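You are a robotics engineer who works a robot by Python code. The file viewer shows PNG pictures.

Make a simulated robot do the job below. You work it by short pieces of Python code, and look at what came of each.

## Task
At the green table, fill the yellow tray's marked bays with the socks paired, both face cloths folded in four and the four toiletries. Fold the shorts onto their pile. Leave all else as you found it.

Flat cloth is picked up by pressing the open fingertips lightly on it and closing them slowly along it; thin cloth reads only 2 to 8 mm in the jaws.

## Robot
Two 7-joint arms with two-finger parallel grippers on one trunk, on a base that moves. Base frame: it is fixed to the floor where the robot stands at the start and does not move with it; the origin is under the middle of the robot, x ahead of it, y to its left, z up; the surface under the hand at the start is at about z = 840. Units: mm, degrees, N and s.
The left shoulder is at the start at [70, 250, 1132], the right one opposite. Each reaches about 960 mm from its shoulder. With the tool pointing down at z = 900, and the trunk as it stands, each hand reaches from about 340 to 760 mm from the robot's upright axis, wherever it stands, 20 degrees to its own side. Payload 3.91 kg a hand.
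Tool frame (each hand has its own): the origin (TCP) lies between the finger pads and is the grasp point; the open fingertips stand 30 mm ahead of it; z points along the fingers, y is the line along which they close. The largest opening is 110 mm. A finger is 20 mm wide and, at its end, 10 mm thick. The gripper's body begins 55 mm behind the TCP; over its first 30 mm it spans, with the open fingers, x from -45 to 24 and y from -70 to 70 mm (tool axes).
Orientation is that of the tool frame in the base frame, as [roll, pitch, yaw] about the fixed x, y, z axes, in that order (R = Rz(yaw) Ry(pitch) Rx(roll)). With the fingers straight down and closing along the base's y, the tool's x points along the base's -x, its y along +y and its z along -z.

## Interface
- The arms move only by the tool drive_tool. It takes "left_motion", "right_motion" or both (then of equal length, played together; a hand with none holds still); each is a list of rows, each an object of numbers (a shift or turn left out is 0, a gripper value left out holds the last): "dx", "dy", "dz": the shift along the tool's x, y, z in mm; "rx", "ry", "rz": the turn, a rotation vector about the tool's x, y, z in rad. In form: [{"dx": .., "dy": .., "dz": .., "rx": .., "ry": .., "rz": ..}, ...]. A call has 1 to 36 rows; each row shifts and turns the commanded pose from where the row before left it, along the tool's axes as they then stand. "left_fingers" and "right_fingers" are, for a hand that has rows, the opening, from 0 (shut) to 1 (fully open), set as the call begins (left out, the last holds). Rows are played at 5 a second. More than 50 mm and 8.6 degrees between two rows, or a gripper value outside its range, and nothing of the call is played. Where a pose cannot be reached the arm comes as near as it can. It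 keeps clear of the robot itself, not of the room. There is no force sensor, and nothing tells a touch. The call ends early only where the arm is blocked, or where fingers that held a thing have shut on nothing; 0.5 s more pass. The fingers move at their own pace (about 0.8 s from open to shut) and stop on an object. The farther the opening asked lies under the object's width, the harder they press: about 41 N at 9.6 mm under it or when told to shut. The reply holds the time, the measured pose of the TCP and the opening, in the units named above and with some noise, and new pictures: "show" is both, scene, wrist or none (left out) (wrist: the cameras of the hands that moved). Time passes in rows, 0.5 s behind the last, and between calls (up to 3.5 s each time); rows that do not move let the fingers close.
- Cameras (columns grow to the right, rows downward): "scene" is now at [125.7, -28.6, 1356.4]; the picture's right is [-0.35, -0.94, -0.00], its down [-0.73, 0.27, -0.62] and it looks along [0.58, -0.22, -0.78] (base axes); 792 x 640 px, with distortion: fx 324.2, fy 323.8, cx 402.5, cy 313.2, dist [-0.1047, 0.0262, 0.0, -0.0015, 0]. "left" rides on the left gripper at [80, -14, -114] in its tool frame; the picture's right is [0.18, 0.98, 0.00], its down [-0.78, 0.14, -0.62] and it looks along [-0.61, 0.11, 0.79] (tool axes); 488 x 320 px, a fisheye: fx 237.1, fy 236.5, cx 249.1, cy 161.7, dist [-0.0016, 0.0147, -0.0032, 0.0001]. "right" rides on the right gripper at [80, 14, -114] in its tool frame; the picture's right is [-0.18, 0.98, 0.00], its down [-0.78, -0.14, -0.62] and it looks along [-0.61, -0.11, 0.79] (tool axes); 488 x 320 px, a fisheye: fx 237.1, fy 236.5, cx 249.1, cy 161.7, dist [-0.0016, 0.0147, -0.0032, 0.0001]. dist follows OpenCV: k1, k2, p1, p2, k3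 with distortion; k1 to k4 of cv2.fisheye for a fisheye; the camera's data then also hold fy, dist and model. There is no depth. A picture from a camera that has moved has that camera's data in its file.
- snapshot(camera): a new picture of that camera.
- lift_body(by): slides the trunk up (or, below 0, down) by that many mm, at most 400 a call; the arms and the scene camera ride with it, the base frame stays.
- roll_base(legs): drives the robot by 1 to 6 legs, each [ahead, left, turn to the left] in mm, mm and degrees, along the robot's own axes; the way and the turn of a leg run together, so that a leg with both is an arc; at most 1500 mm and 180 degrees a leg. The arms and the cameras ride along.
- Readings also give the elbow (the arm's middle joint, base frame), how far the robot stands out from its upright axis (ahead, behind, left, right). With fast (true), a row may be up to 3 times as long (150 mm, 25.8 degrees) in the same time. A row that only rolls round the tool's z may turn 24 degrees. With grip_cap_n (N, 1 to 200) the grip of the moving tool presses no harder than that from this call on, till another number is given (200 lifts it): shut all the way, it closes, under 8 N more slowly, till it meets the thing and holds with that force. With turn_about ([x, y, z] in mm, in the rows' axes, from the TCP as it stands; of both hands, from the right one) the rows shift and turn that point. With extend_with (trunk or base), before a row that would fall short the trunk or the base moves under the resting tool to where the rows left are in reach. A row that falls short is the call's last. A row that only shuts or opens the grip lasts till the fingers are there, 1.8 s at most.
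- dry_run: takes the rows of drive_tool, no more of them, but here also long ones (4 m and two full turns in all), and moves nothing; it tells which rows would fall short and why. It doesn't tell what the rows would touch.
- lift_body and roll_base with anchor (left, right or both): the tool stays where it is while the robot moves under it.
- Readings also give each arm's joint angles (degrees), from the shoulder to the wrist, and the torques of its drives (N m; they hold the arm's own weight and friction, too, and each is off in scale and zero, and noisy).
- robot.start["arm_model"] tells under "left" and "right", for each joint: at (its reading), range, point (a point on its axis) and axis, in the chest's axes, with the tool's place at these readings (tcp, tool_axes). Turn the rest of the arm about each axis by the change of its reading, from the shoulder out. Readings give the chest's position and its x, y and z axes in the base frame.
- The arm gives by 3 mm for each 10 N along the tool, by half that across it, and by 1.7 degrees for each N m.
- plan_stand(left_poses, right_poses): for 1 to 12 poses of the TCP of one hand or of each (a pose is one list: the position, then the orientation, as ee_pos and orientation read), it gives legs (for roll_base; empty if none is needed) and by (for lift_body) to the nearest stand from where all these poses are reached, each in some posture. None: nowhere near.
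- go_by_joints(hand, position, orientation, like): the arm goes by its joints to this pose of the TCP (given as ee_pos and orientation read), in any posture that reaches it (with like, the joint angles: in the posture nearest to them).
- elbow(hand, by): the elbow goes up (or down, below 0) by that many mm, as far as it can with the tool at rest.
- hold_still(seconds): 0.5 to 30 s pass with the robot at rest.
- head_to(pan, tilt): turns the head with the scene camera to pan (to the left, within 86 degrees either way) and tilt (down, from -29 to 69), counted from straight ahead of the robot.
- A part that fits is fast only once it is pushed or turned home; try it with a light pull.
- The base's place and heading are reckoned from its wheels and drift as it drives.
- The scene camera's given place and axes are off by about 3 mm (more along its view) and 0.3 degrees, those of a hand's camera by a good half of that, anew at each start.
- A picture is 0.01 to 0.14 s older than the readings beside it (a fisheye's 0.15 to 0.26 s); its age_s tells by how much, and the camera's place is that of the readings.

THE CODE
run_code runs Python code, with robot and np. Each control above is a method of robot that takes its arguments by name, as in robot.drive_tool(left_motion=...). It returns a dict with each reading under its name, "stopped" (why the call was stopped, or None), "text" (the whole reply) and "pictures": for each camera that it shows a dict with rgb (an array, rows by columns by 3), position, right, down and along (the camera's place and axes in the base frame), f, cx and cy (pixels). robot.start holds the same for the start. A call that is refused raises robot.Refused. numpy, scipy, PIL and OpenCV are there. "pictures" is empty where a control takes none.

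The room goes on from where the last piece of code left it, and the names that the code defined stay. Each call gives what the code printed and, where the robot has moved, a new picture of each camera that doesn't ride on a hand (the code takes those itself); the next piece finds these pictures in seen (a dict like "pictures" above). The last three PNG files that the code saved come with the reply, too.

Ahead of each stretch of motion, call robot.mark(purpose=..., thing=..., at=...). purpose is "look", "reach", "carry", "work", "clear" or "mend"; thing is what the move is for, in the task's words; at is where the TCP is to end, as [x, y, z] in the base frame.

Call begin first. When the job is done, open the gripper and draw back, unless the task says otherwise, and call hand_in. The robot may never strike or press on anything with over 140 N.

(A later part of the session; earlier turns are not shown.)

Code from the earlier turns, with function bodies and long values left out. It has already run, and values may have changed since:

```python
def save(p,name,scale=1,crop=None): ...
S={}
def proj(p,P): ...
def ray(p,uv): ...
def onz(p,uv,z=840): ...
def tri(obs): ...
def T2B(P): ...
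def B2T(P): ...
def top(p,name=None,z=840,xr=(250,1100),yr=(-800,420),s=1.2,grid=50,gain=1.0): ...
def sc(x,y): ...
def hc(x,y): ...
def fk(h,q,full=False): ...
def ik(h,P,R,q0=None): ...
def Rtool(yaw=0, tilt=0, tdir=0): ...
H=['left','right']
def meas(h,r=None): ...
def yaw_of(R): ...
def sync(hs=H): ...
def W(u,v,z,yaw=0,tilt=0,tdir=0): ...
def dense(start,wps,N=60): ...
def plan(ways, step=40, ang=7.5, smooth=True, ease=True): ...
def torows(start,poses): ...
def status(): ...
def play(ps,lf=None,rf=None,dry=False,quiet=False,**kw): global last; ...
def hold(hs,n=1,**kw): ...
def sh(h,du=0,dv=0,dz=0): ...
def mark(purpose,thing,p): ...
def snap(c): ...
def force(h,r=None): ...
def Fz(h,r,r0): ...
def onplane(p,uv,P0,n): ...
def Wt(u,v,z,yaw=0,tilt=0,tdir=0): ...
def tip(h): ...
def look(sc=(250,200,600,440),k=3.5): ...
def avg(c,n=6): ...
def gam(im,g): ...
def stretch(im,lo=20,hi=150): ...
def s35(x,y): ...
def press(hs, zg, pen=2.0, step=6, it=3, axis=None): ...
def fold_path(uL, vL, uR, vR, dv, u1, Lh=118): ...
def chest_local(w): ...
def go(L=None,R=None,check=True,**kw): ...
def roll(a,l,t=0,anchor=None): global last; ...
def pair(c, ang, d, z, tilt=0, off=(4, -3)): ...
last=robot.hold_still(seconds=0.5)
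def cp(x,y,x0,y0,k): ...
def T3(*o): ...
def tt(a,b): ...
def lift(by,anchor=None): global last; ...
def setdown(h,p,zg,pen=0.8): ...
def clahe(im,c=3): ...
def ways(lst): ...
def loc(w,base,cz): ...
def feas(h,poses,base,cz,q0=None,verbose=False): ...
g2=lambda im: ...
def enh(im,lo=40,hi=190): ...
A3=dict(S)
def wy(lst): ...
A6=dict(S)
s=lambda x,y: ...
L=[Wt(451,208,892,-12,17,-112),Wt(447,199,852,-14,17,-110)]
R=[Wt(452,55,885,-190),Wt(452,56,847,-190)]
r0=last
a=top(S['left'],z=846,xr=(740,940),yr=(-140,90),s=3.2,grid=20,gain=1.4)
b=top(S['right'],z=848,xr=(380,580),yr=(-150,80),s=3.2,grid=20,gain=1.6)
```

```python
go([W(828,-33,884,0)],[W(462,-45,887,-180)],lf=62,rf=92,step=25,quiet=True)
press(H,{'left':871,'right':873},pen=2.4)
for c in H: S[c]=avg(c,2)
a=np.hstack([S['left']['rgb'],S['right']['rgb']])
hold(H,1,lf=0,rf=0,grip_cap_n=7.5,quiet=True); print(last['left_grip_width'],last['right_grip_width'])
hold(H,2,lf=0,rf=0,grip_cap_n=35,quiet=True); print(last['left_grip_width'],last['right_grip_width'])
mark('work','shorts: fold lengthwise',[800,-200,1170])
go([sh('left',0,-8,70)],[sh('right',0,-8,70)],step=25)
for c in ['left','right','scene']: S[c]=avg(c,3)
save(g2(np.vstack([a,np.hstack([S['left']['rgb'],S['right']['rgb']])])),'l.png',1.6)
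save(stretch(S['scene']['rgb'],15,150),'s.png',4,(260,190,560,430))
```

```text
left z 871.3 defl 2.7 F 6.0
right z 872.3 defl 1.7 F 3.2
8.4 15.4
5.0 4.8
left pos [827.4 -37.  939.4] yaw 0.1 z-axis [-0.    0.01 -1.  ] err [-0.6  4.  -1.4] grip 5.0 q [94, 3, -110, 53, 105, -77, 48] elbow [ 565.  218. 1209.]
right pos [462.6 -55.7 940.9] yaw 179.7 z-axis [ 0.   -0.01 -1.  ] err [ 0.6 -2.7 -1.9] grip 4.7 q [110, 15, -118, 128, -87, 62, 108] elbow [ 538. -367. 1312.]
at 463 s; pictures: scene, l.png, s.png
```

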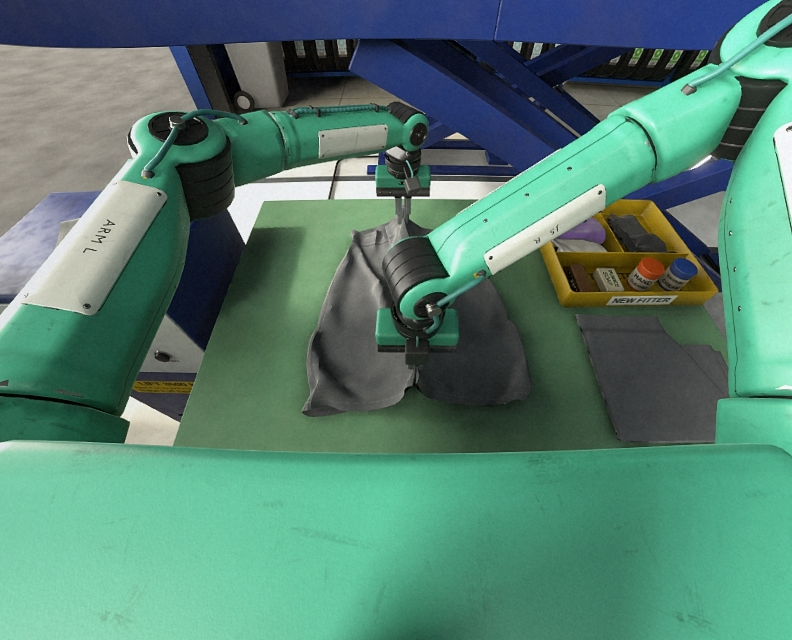

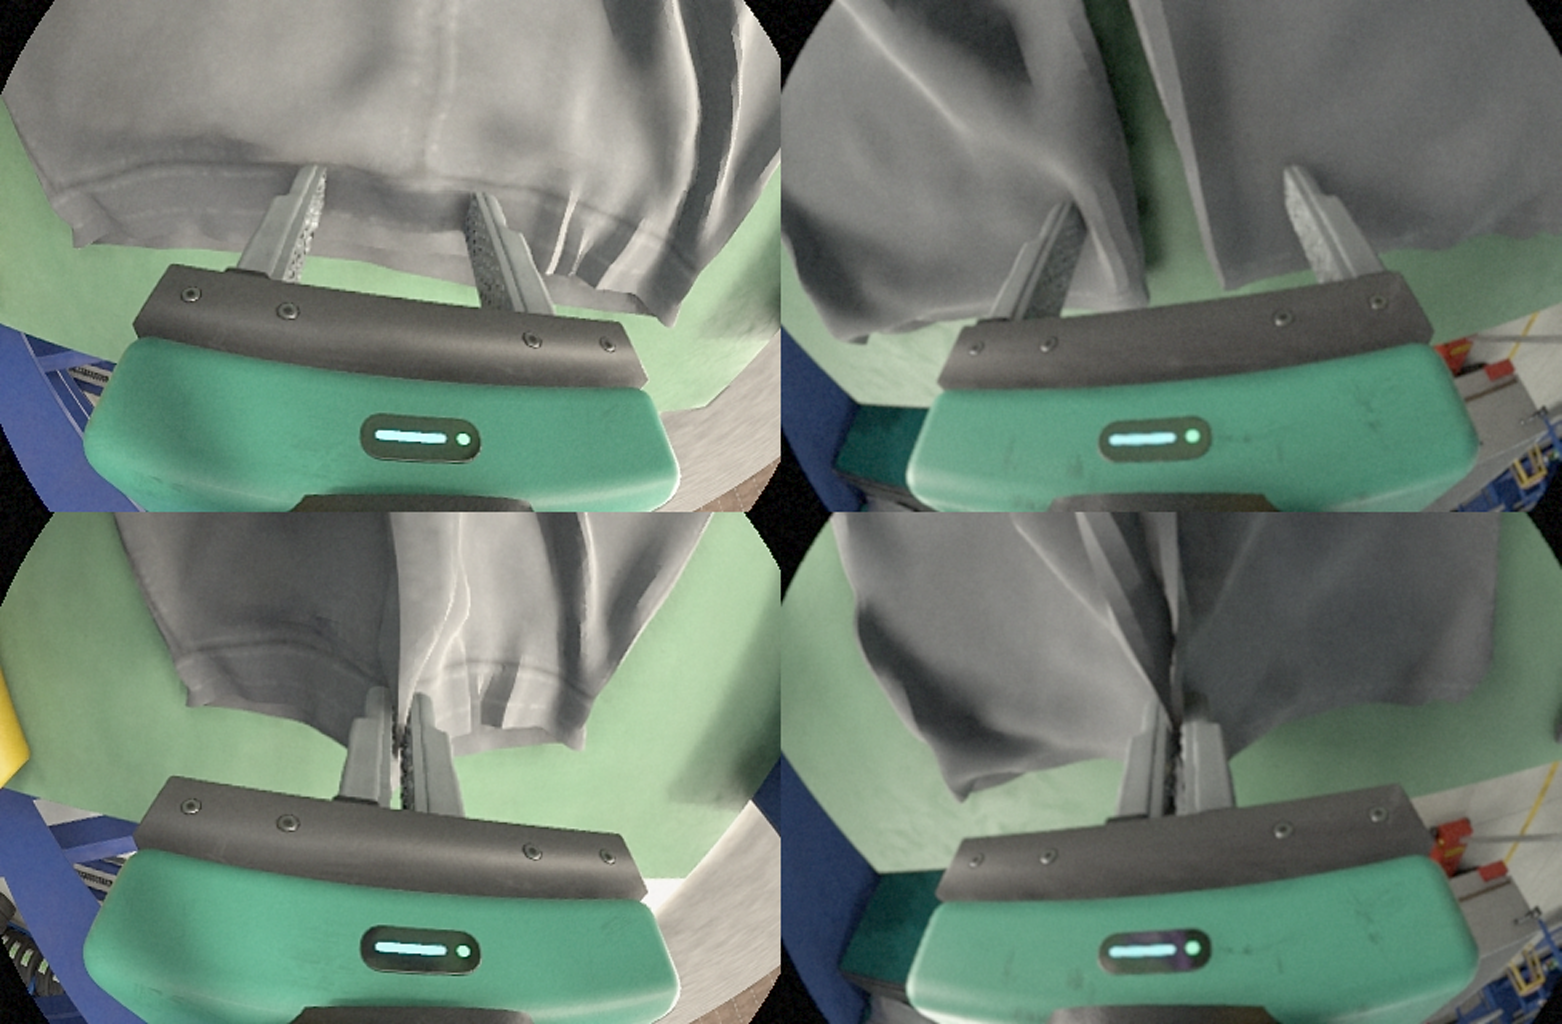

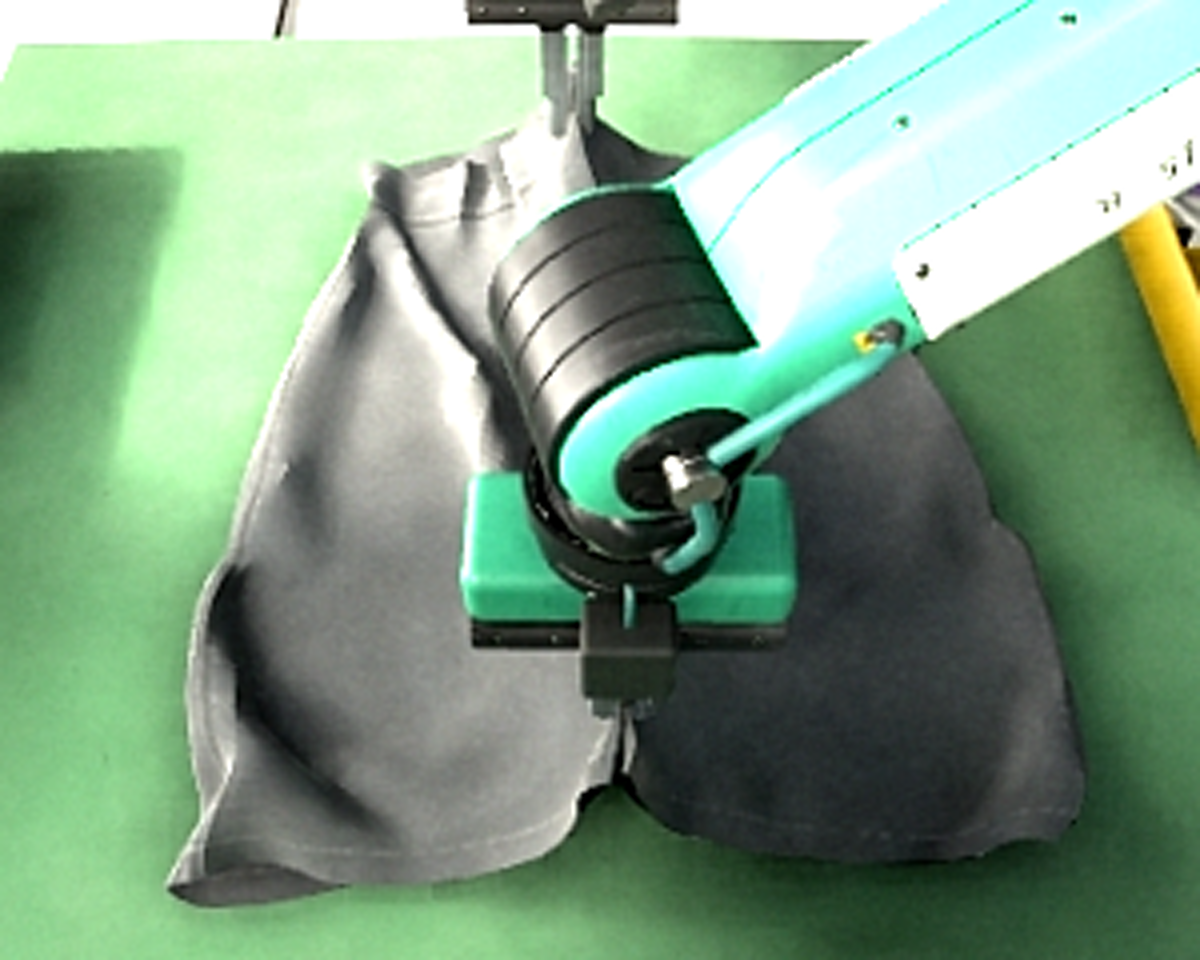

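```python
L=[Wt(822,-85,1020,0,5,-35),Wt(806,-200,1140,0,14,-35)]
R=[Wt(456,-92,1020,-180),Wt(440,-202,1140,-180)]
tl=[(-192,1112,12,-45),(-130,1065,10,-70),(-35,990,14,-90),(50,915,20,-90),(100,868,25,-90),(135,850,28,-90)]
L2=[Wt(806,v,z,0,t,td) for v,z,t,td in tl]; R2=[Wt(440,v-2,z,-180,min(t,14)*(td==-90),-90) for v,z,t,td in tl]
if go(L+L2,R+R2,dry=True):
    go(L,R,step=32)
    for c in ['left','right','scene']: S[c]=avg(c,3)
    save(g2(np.hstack([S['left']['rgb'],S['right']['rgb']])),'l.png',1.6)
    save(S['scene'],'s.png',3.5,(330,130,660,450))
```

```text
20 rows: every row is in reach
left pos [ 797.9 -194.6 1165.8] yaw -0.9 z-axis [ 0.2  -0.13 -0.97] err [-2.2  1.2 -3.3] grip 5.0 q [111, -10, -101, 47, 109, -81, 56] elbow [ 532.  127. 1320.]
right pos [ 439.1 -201.3 1170. ] yaw 179.6 z-axis [ 0.   -0.02 -1.  ] err [-0.9  0.7  0. ] grip 4.7 q [133, 47, -100, 135, -55, 87, 85] elbow [ 380. -563. 1379.]
at 467 s; pictures: scene, l.png, s.png
```

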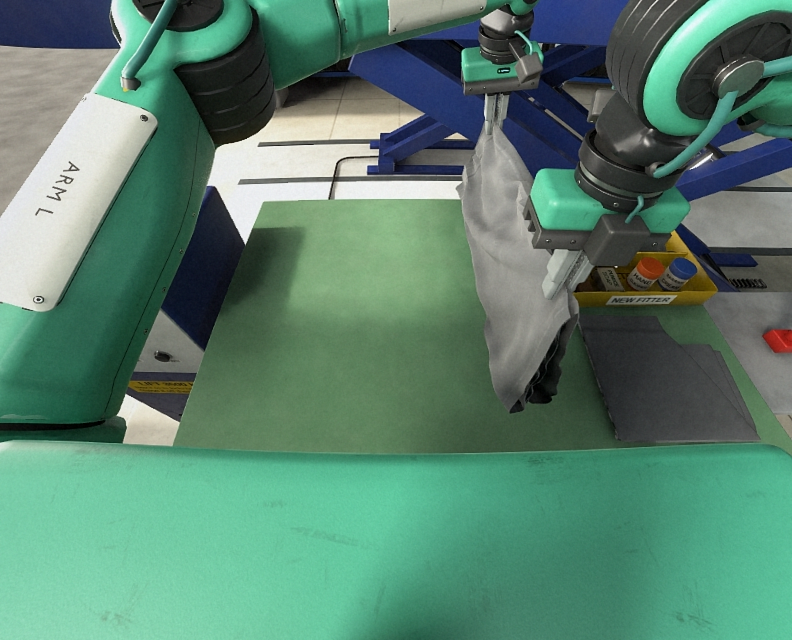

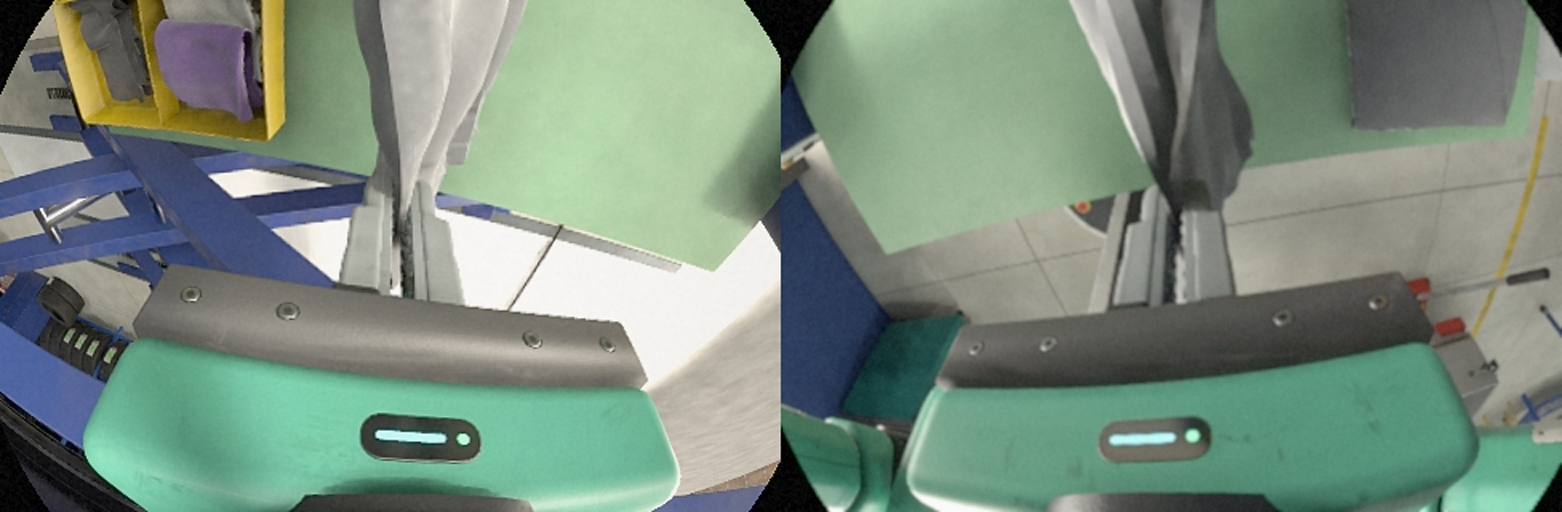

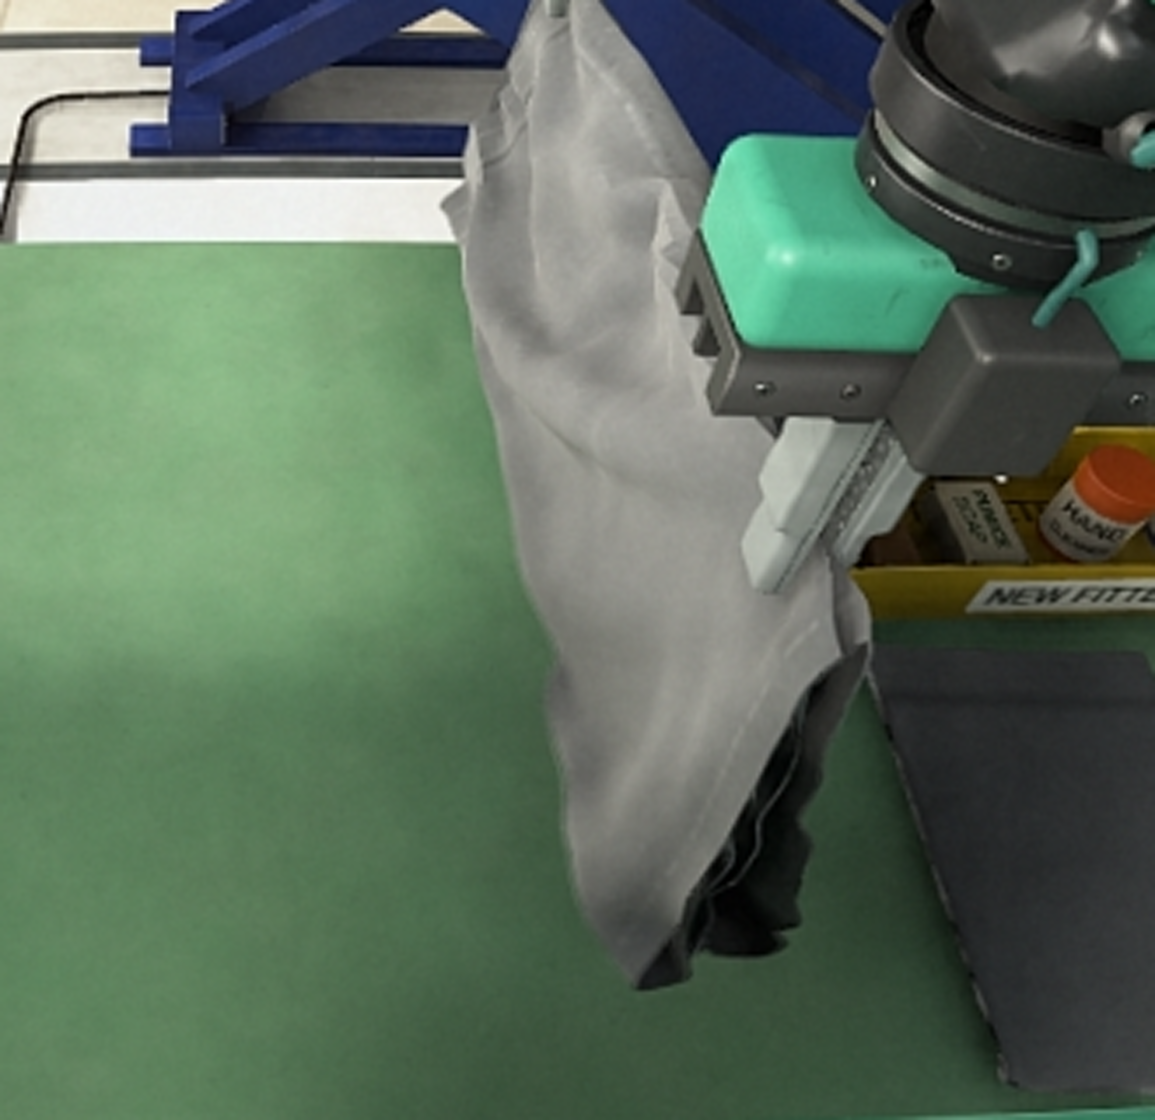

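```python
X,e=tri([(S['right'],np.array([479.,170.5])),(A3['left'],np.array([432.,217.]))]); print('jack grip end',B2T(X).round(),e)
J2=S['right']
mark('work','shorts: fold lengthwise',[623,145,878])
go(L2,R2,step=28)
for c in ['left','right','scene']: S[c]=avg(c,4)
save(g2(np.hstack([S['left']['rgb'],S['right']['rgb']])),'l.png',1.6)
save(stretch(S['scene']['rgb'],15,150),'s.png',4.5,(250,200,510,450))
```

```text
jack grip end [ -180. -1202.   728.] [array([-0.4,  1.4]), array([ 0.5, -1. ])]
left pos [805.3 154.6 876.9] yaw -0.1 z-axis [-0.   -0.46 -0.89] err [-0.7  5.5  0.4] grip 5.0 q [83, 35, -100, 71, 114, -61, 26] elbow [ 499.  434. 1143.]
right pos [441.4 139.  875.5] yaw 179.4 z-axis [-0.   -0.26 -0.97] err [ 1.4 -1.2 -3.6] grip 4.8 q [94, -18, -112, 94, -82, 80, 110] elbow [ 540. -138. 1209.]
at 471 s; pictures: scene, l.png, s.png
```

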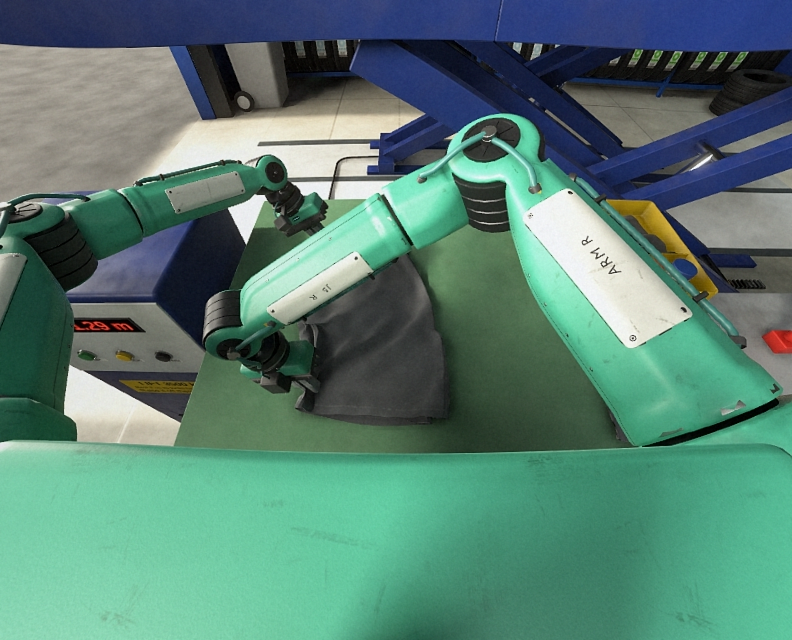

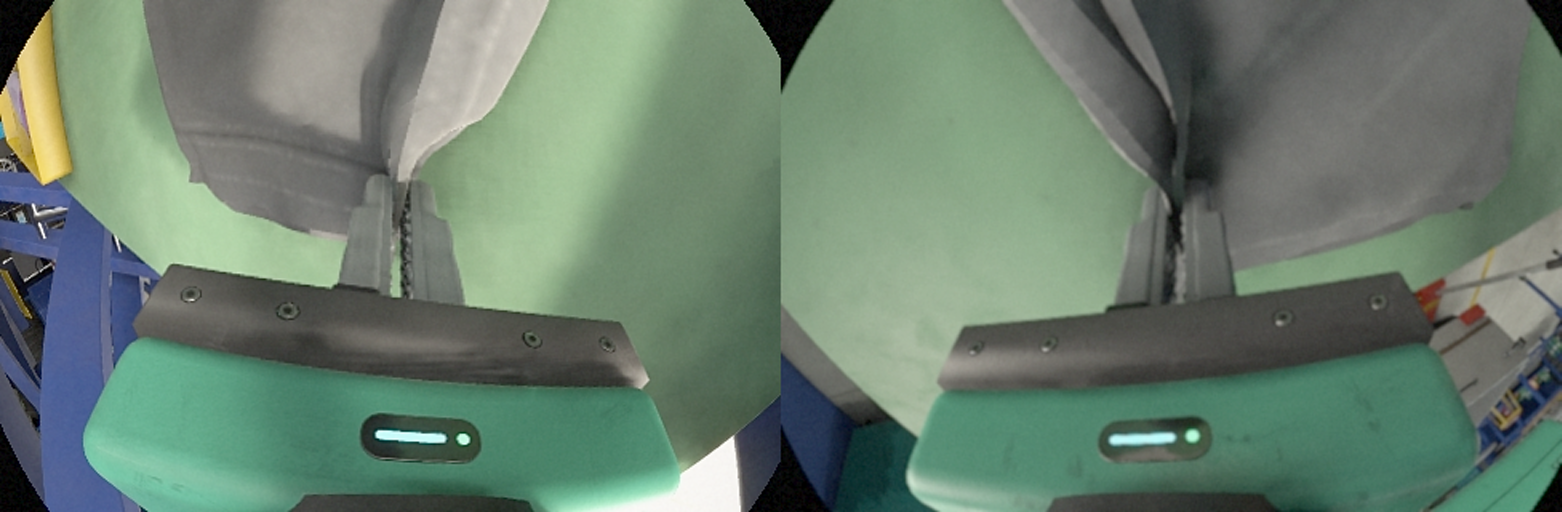

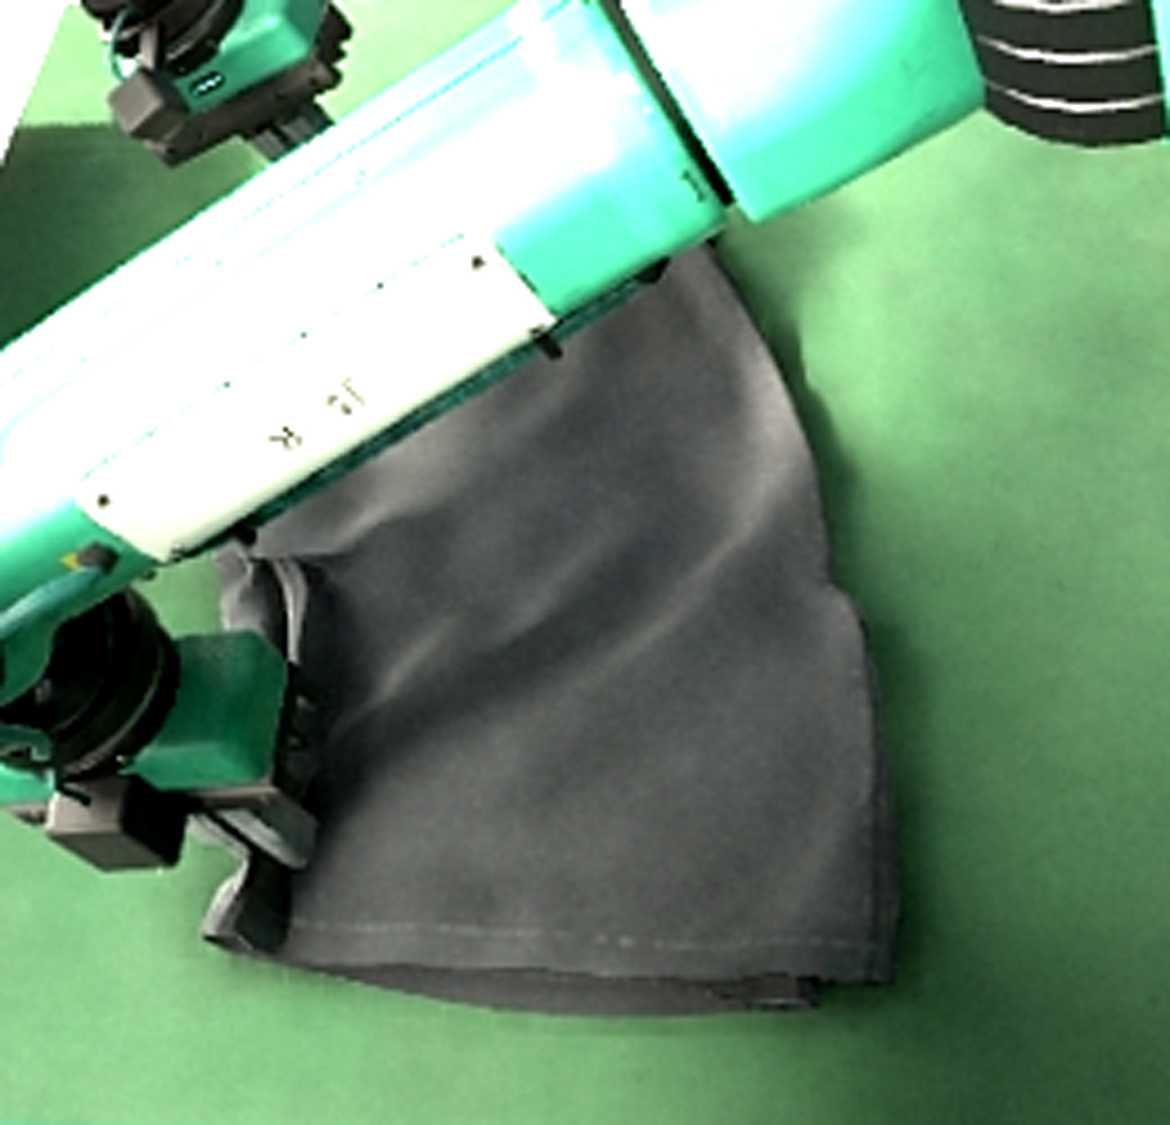

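```python
L=[Wt(806,156,852,0,28,-90),Wt(802,176,872,0,22,-90),Wt(770,185,925,-15,10,-90),Wt(690,175,945,-55),Wt(602,150,925,-90)]
R=[Wt(440,152,853,-180,6,-90),Wt(442,166,875,-180,0,-90),Wt(455,140,925,-192),Wt(530,10,945,-232),Wt(600,-95,915,-270,12,90)]
if go(L,R,dry=True):
    mark('clear','shorts',[623,170,905])
    hold(H,2,lf=20,rf=20,quiet=True)
    go(L[:2],R[:2],step=18,quiet=True)
    mark('reach','shorts: middle line, for the crosswise fold',[602,50,872])
    go(L[2:],R[2:],lf=90,rf=90,step=42,ang=8.4)
    for c in ['left','right','scene']: S[c]=avg(c,10)
    top(S['scene'],'t.png',z=850,xr=(350,900),yr=(-230,290),s=1.9,gain=1.5)
    save(stretch(S['right']['rgb'][0:230,0:488],20,170),'l.png',3.2)
    save(stretch(S['left']['rgb'][0:230,0:488],30,200),'s.png',3.2)
```

```text
17 rows: every row is in reach
left pos [601.5 154.3 955.7] yaw -90.0 z-axis [ 0.    0.01 -1.  ] err [-0.5  4.3  0.7] grip 90.3 q [100, 45, -108, 117, 91, -77, -19] elbow [ 459.  486. 1232.]
right pos [ 600.8 -103.9  943.8] yaw 90.0 z-axis [ 0.    0.2  -0.98] err [ 0.8 -2.6 -0.5] grip 89.7 q [100, 33, -110, 114, -86, 62, 168] elbow [ 508. -487. 1237.]
at 479 s; pictures: scene, t.png, l.png, s.png
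```

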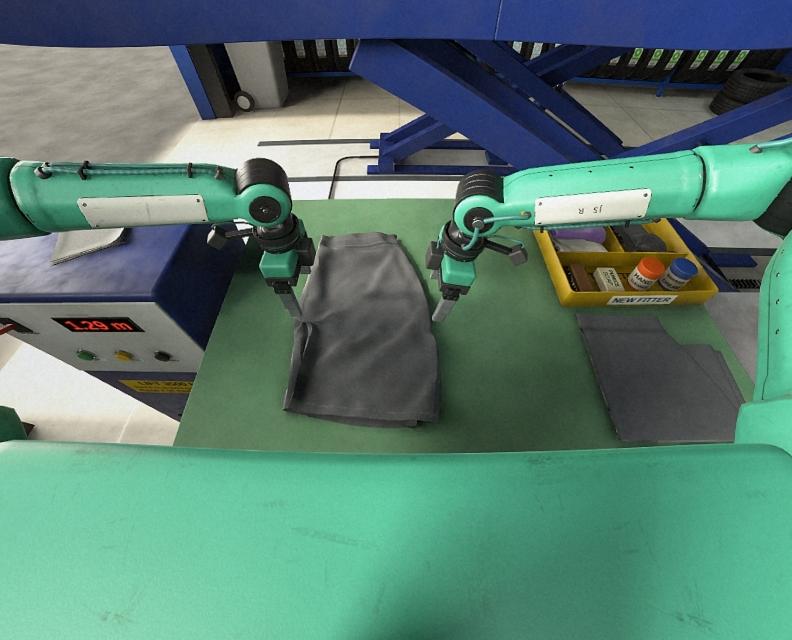

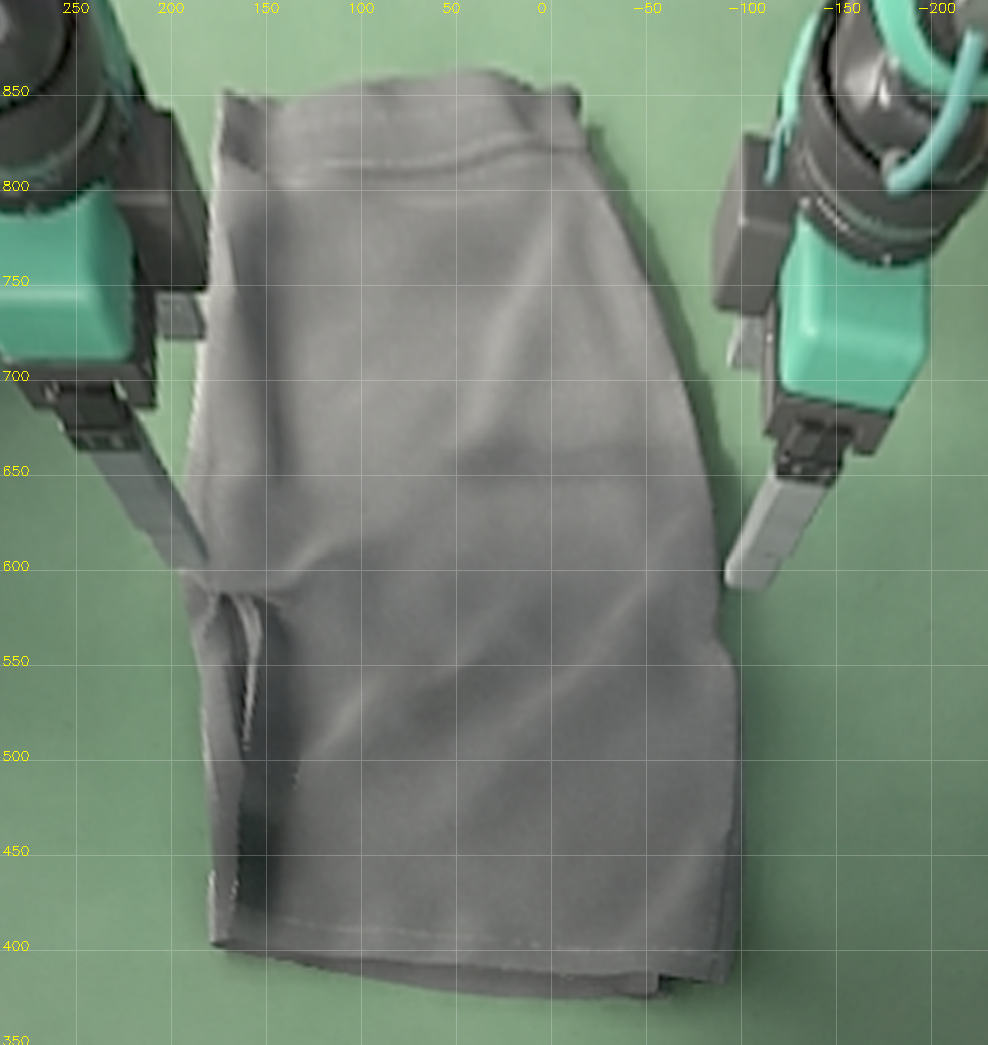

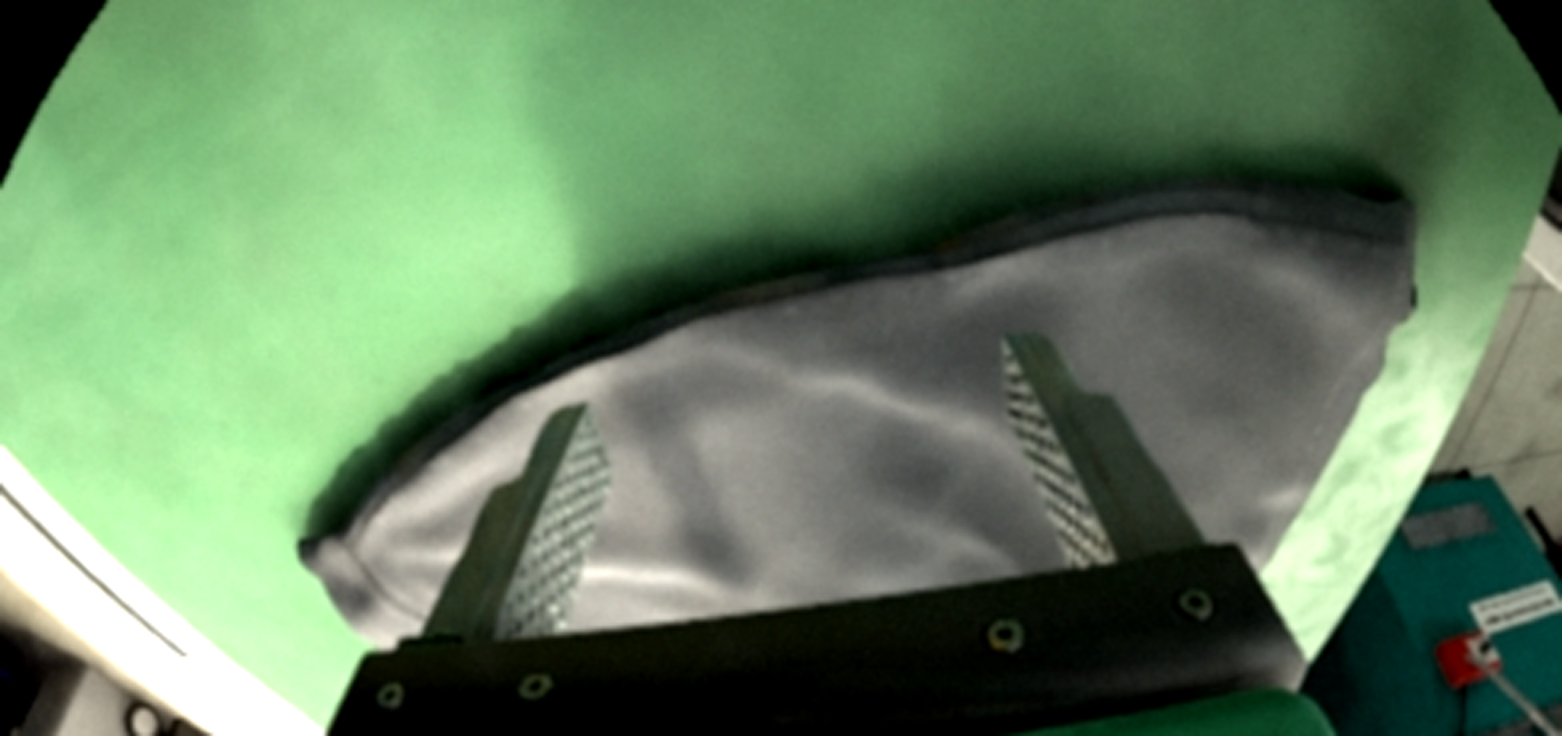

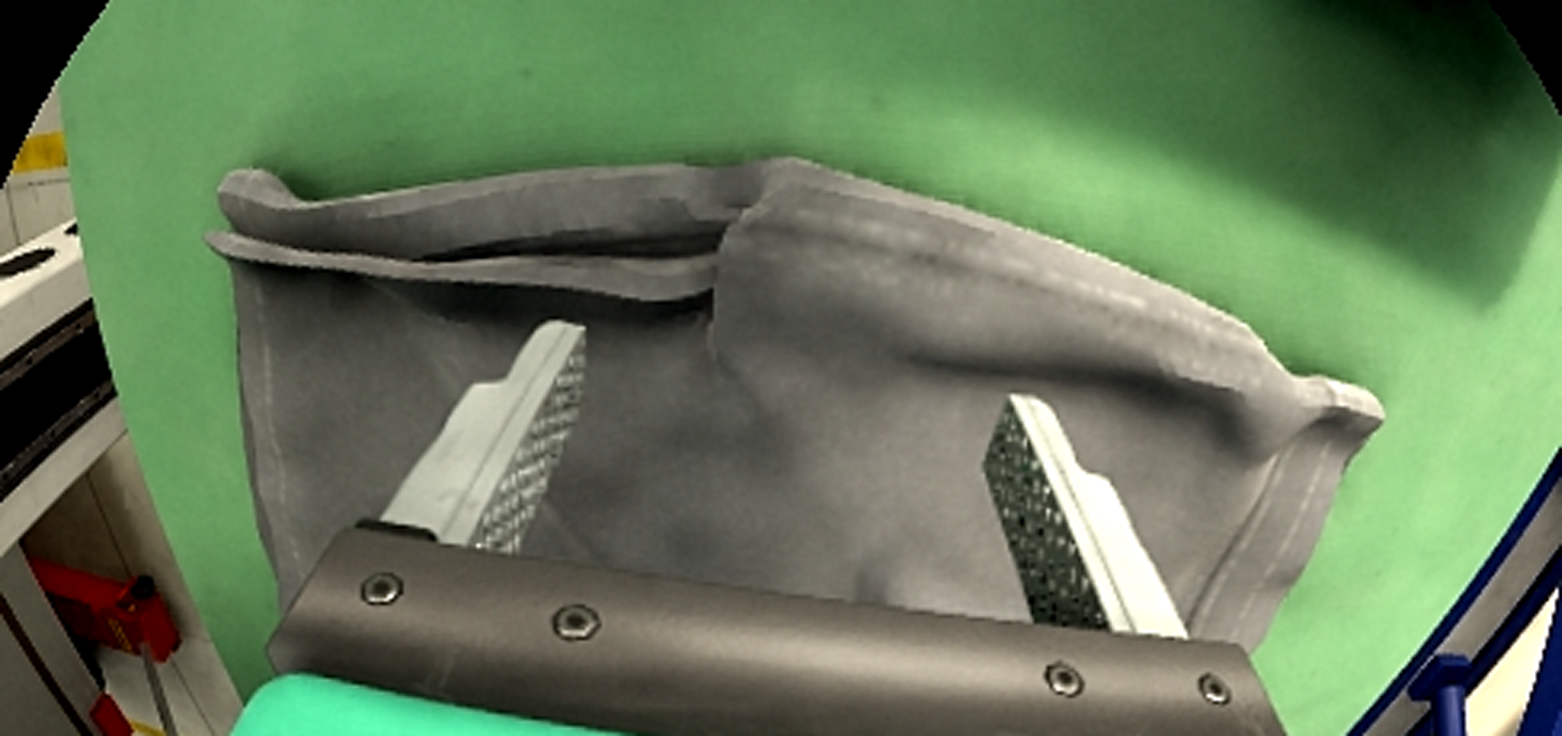

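```python
L=[W(606,140,915,-90),W(606,137,890,-90)]
R=[Wt(606,-40,895,-266,6,90),Wt(607,-16,861,-266,2,90)]
if go(L,R,dry=True):
    go(L,R,lf=100,rf=100,step=30)
    press(H,{'left':872.5,'right':874.5},pen=2.8)
    for c in H: S[c]=avg(c,2)
    a=np.hstack([S['left']['rgb'],S['right']['rgb']])
    hold(H,1,lf=0,rf=0,grip_cap_n=7.5,quiet=True); print(last['left_grip_width'],last['right_grip_width'])
    hold(H,3,lf=0,rf=0,grip_cap_n=7.5,quiet=True); print(last['left_grip_width'],last['right_grip_width'])
    hold(H,2,lf=0,rf=0,grip_cap_n=200); 
    for c in H: S[c]=avg(c,3)
    save(g2(np.vstack([a,np.hstack([S['left']['rgb'],S['right']['rgb']])])),'l.png',1.6)
```

```text
4 rows: every row is in reach
left pos [605.4 142.9 890.2] yaw -90.1 z-axis [ 0.    0.01 -1.  ] err [-0.6  5.9  0.2] grip 100.3 q [94, 41, -112, 114, 84, -72, -17] elbow [ 476.  468. 1203.]
right pos [607.5 -20.  888.6] yaw 93.6 z-axis [ 0.    0.02 -1.  ] err [ 0.5 -3.  -2.4] grip 99.7 q [96, 15, -113, 102, -88, 66, 172] elbow [ 558. -365. 1223.]
left z 871.6 defl 1.9 F 7.2
right z 873.9 defl 2.2 F 4.9
26.2 25.4
22.3 14.3
left pos [606.1 142.  873. ] yaw -90.2 z-axis [ 0.01  0.   -1.  ] err [0.1 5.  3.5] grip 8.1 q [92, 41, -112, 113, 83, -71, -17] elbow [ 478.  467. 1190.]
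right pos [608.4 -20.1 874.9] yaw 93.9 z-axis [ 0.    0.02 -1.  ] err [ 1.4 -3.1  0.8] grip 8.2 q [95, 14, -114, 101, -90, 66, 172] elbow [ 559. -362. 1213.]
at 489 s; pictures: scene, l.png
```

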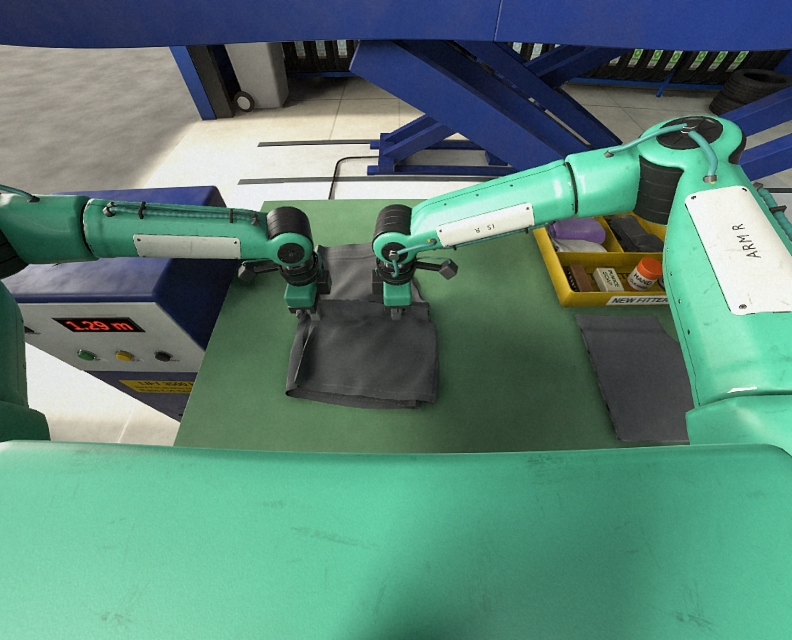

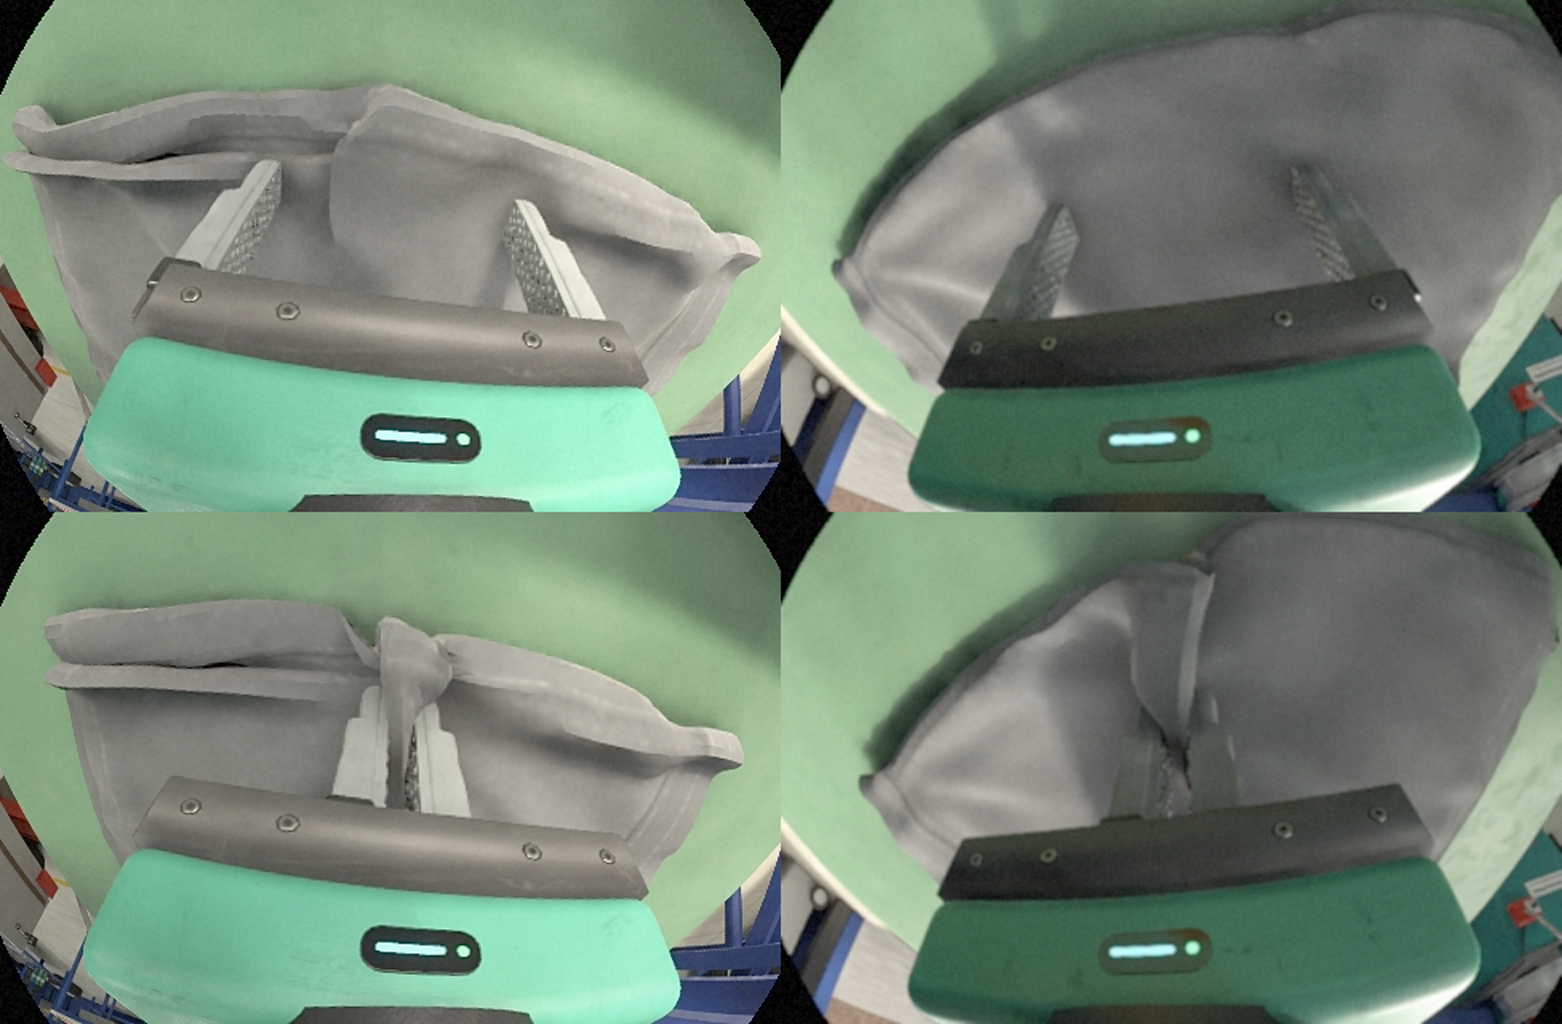

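```python
mark('work','shorts: fold crosswise',[590,0,1150])
go([sh('left',0,-15,60),sh('left',0,-40,135)],[sh('right',0,-15,60),sh('right',0,-40,135)],step=25)
for c in ['left','right','scene']: S[c]=avg(c,5)
save(g2(np.hstack([S['left']['rgb'],S['right']['rgb']])),'l.png',1.6)
save(stretch(S['scene']['rgb'],15,130),'s.png',5.5,(275,225,495,415))
```

```text
left pos [ 604.9  101.7 1003.9] yaw -90.1 z-axis [ 0.    0.01 -1.  ] err [-1.1  4.7 -0.6] grip 7.7 q [104, 38, -104, 115, 97, -80, -15] elbow [ 485.  448. 1258.]
right pos [ 607.2  -58.4 1007.7] yaw 93.9 z-axis [ 0.    0.02 -1.  ] err [ 0.2 -1.4 -1.4] grip 8.0 q [107, 22, -107, 108, -78, 74, 168] elbow [ 531. -415. 1290.]
at 491 s; pictures: scene, l.png, s.png
```

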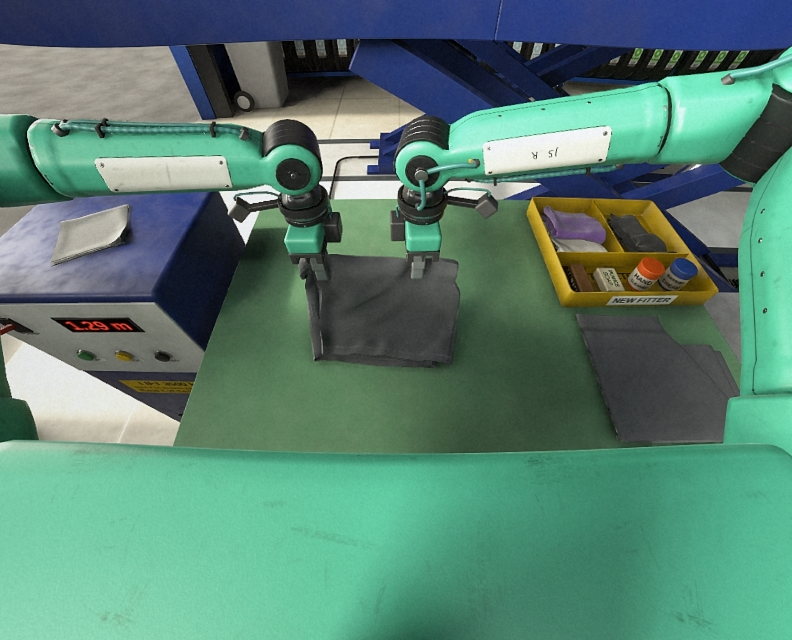

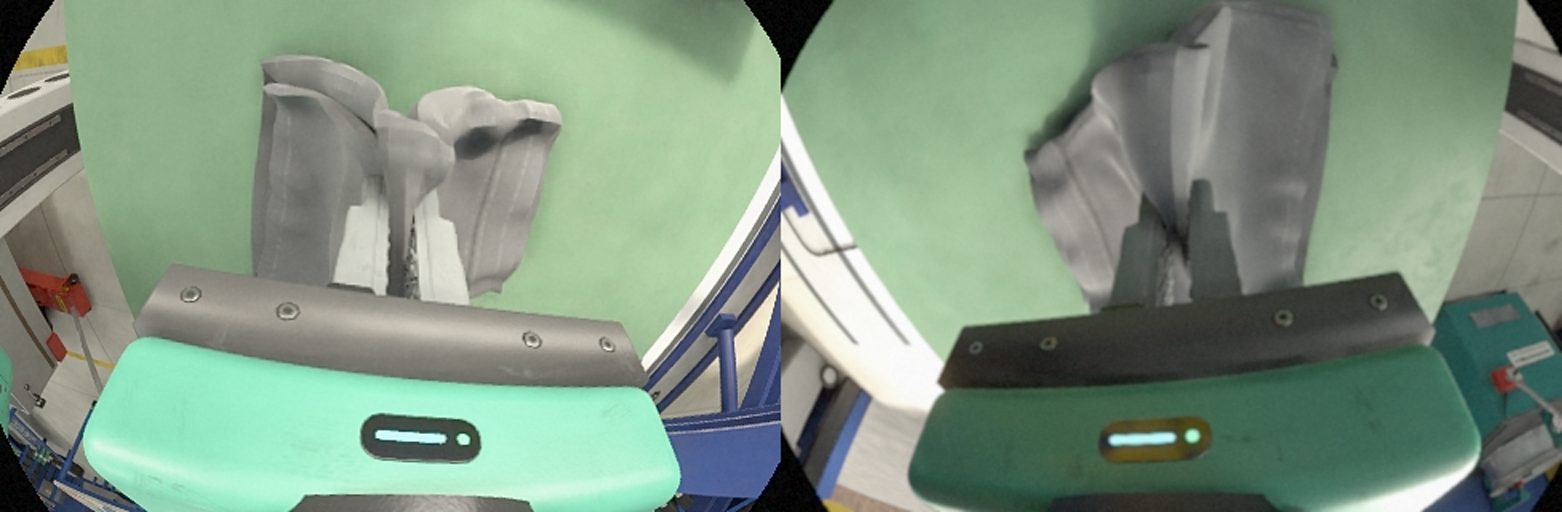

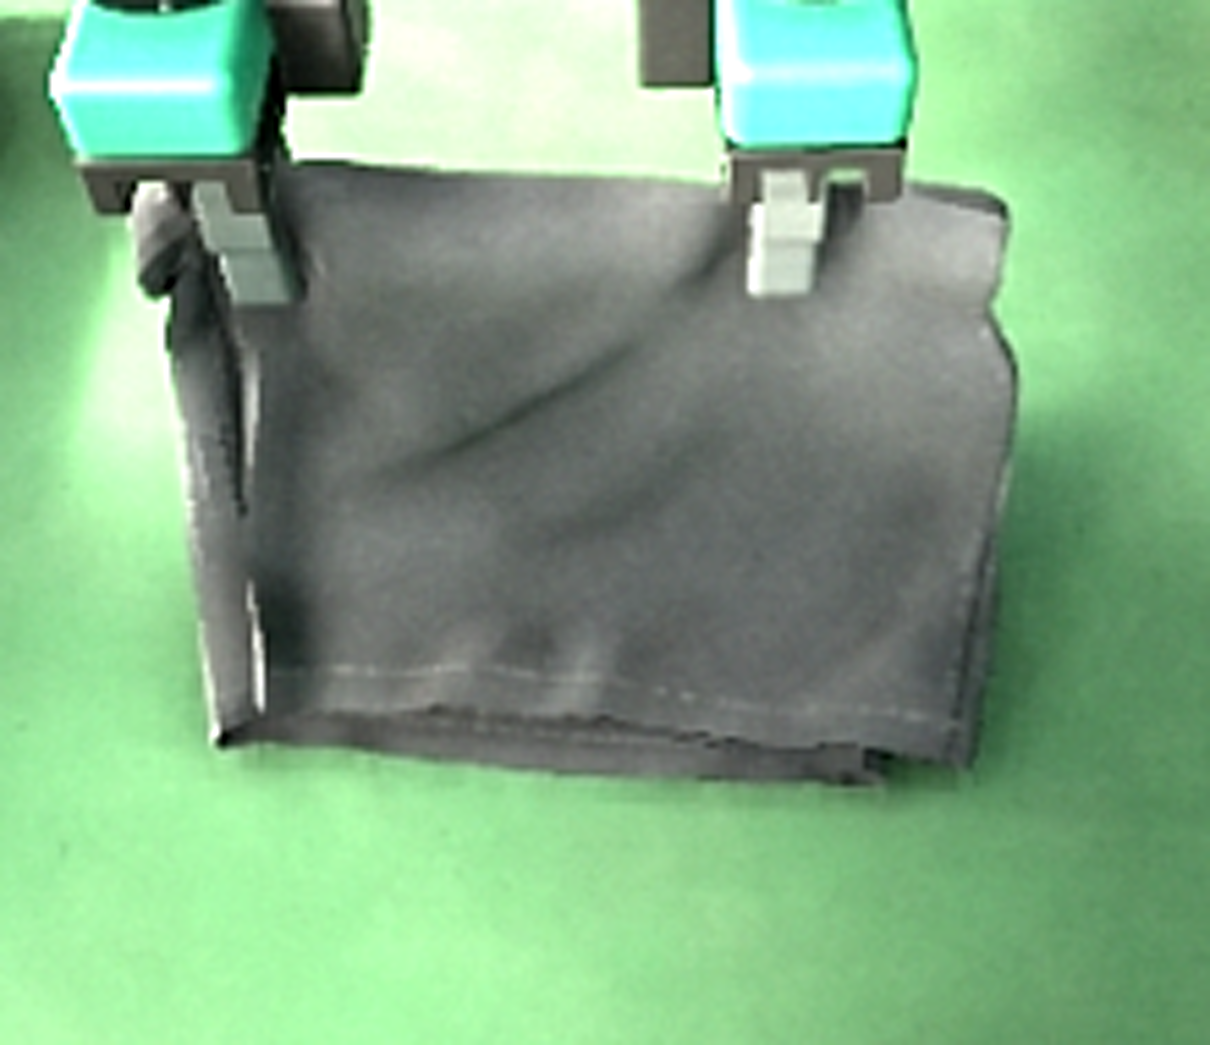

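```python
mark('carry','shorts: to their pile',[590,-90,1145])
go([sh('left',-5,-35,75),sh('left',-15,-110,140)],[sh('right',-5,-35,75),sh('right',-15,-110,140)],step=25)
for c in ['left','right','scene']: S[c]=avg(c,5)
save(g2(np.hstack([S['left']['rgb'],S['right']['rgb']])),'l.png',1.6)
save(stretch(S['scene']['rgb'],15,150),'s.png',4.5,(330,170,610,380))
top(S['scene'],'t.png',z=848,xr=(310,680),yr=(-770,-360),s=2.4,gain=1.5)
P0=S['scene']
```

```text
left pos [ 589.8  -11.2 1142.8] yaw -90.1 z-axis [ 0.    0.01 -1.  ] err [-1.2  1.8 -1.7] grip 7.7 q [114, 22, -95, 105, 112, -89, -8] elbow [ 511.  351. 1338.]
right pos [ 591.2 -167.9 1148.4] yaw 93.9 z-axis [ 0.    0.02 -1.  ] err [-0.8 -0.9 -0.7] grip 8.0 q [119, 39, -100, 113, -66, 88, 158] elbow [ 454. -516. 1340.]
at 494 s; pictures: scene, l.png, s.png, t.png
```

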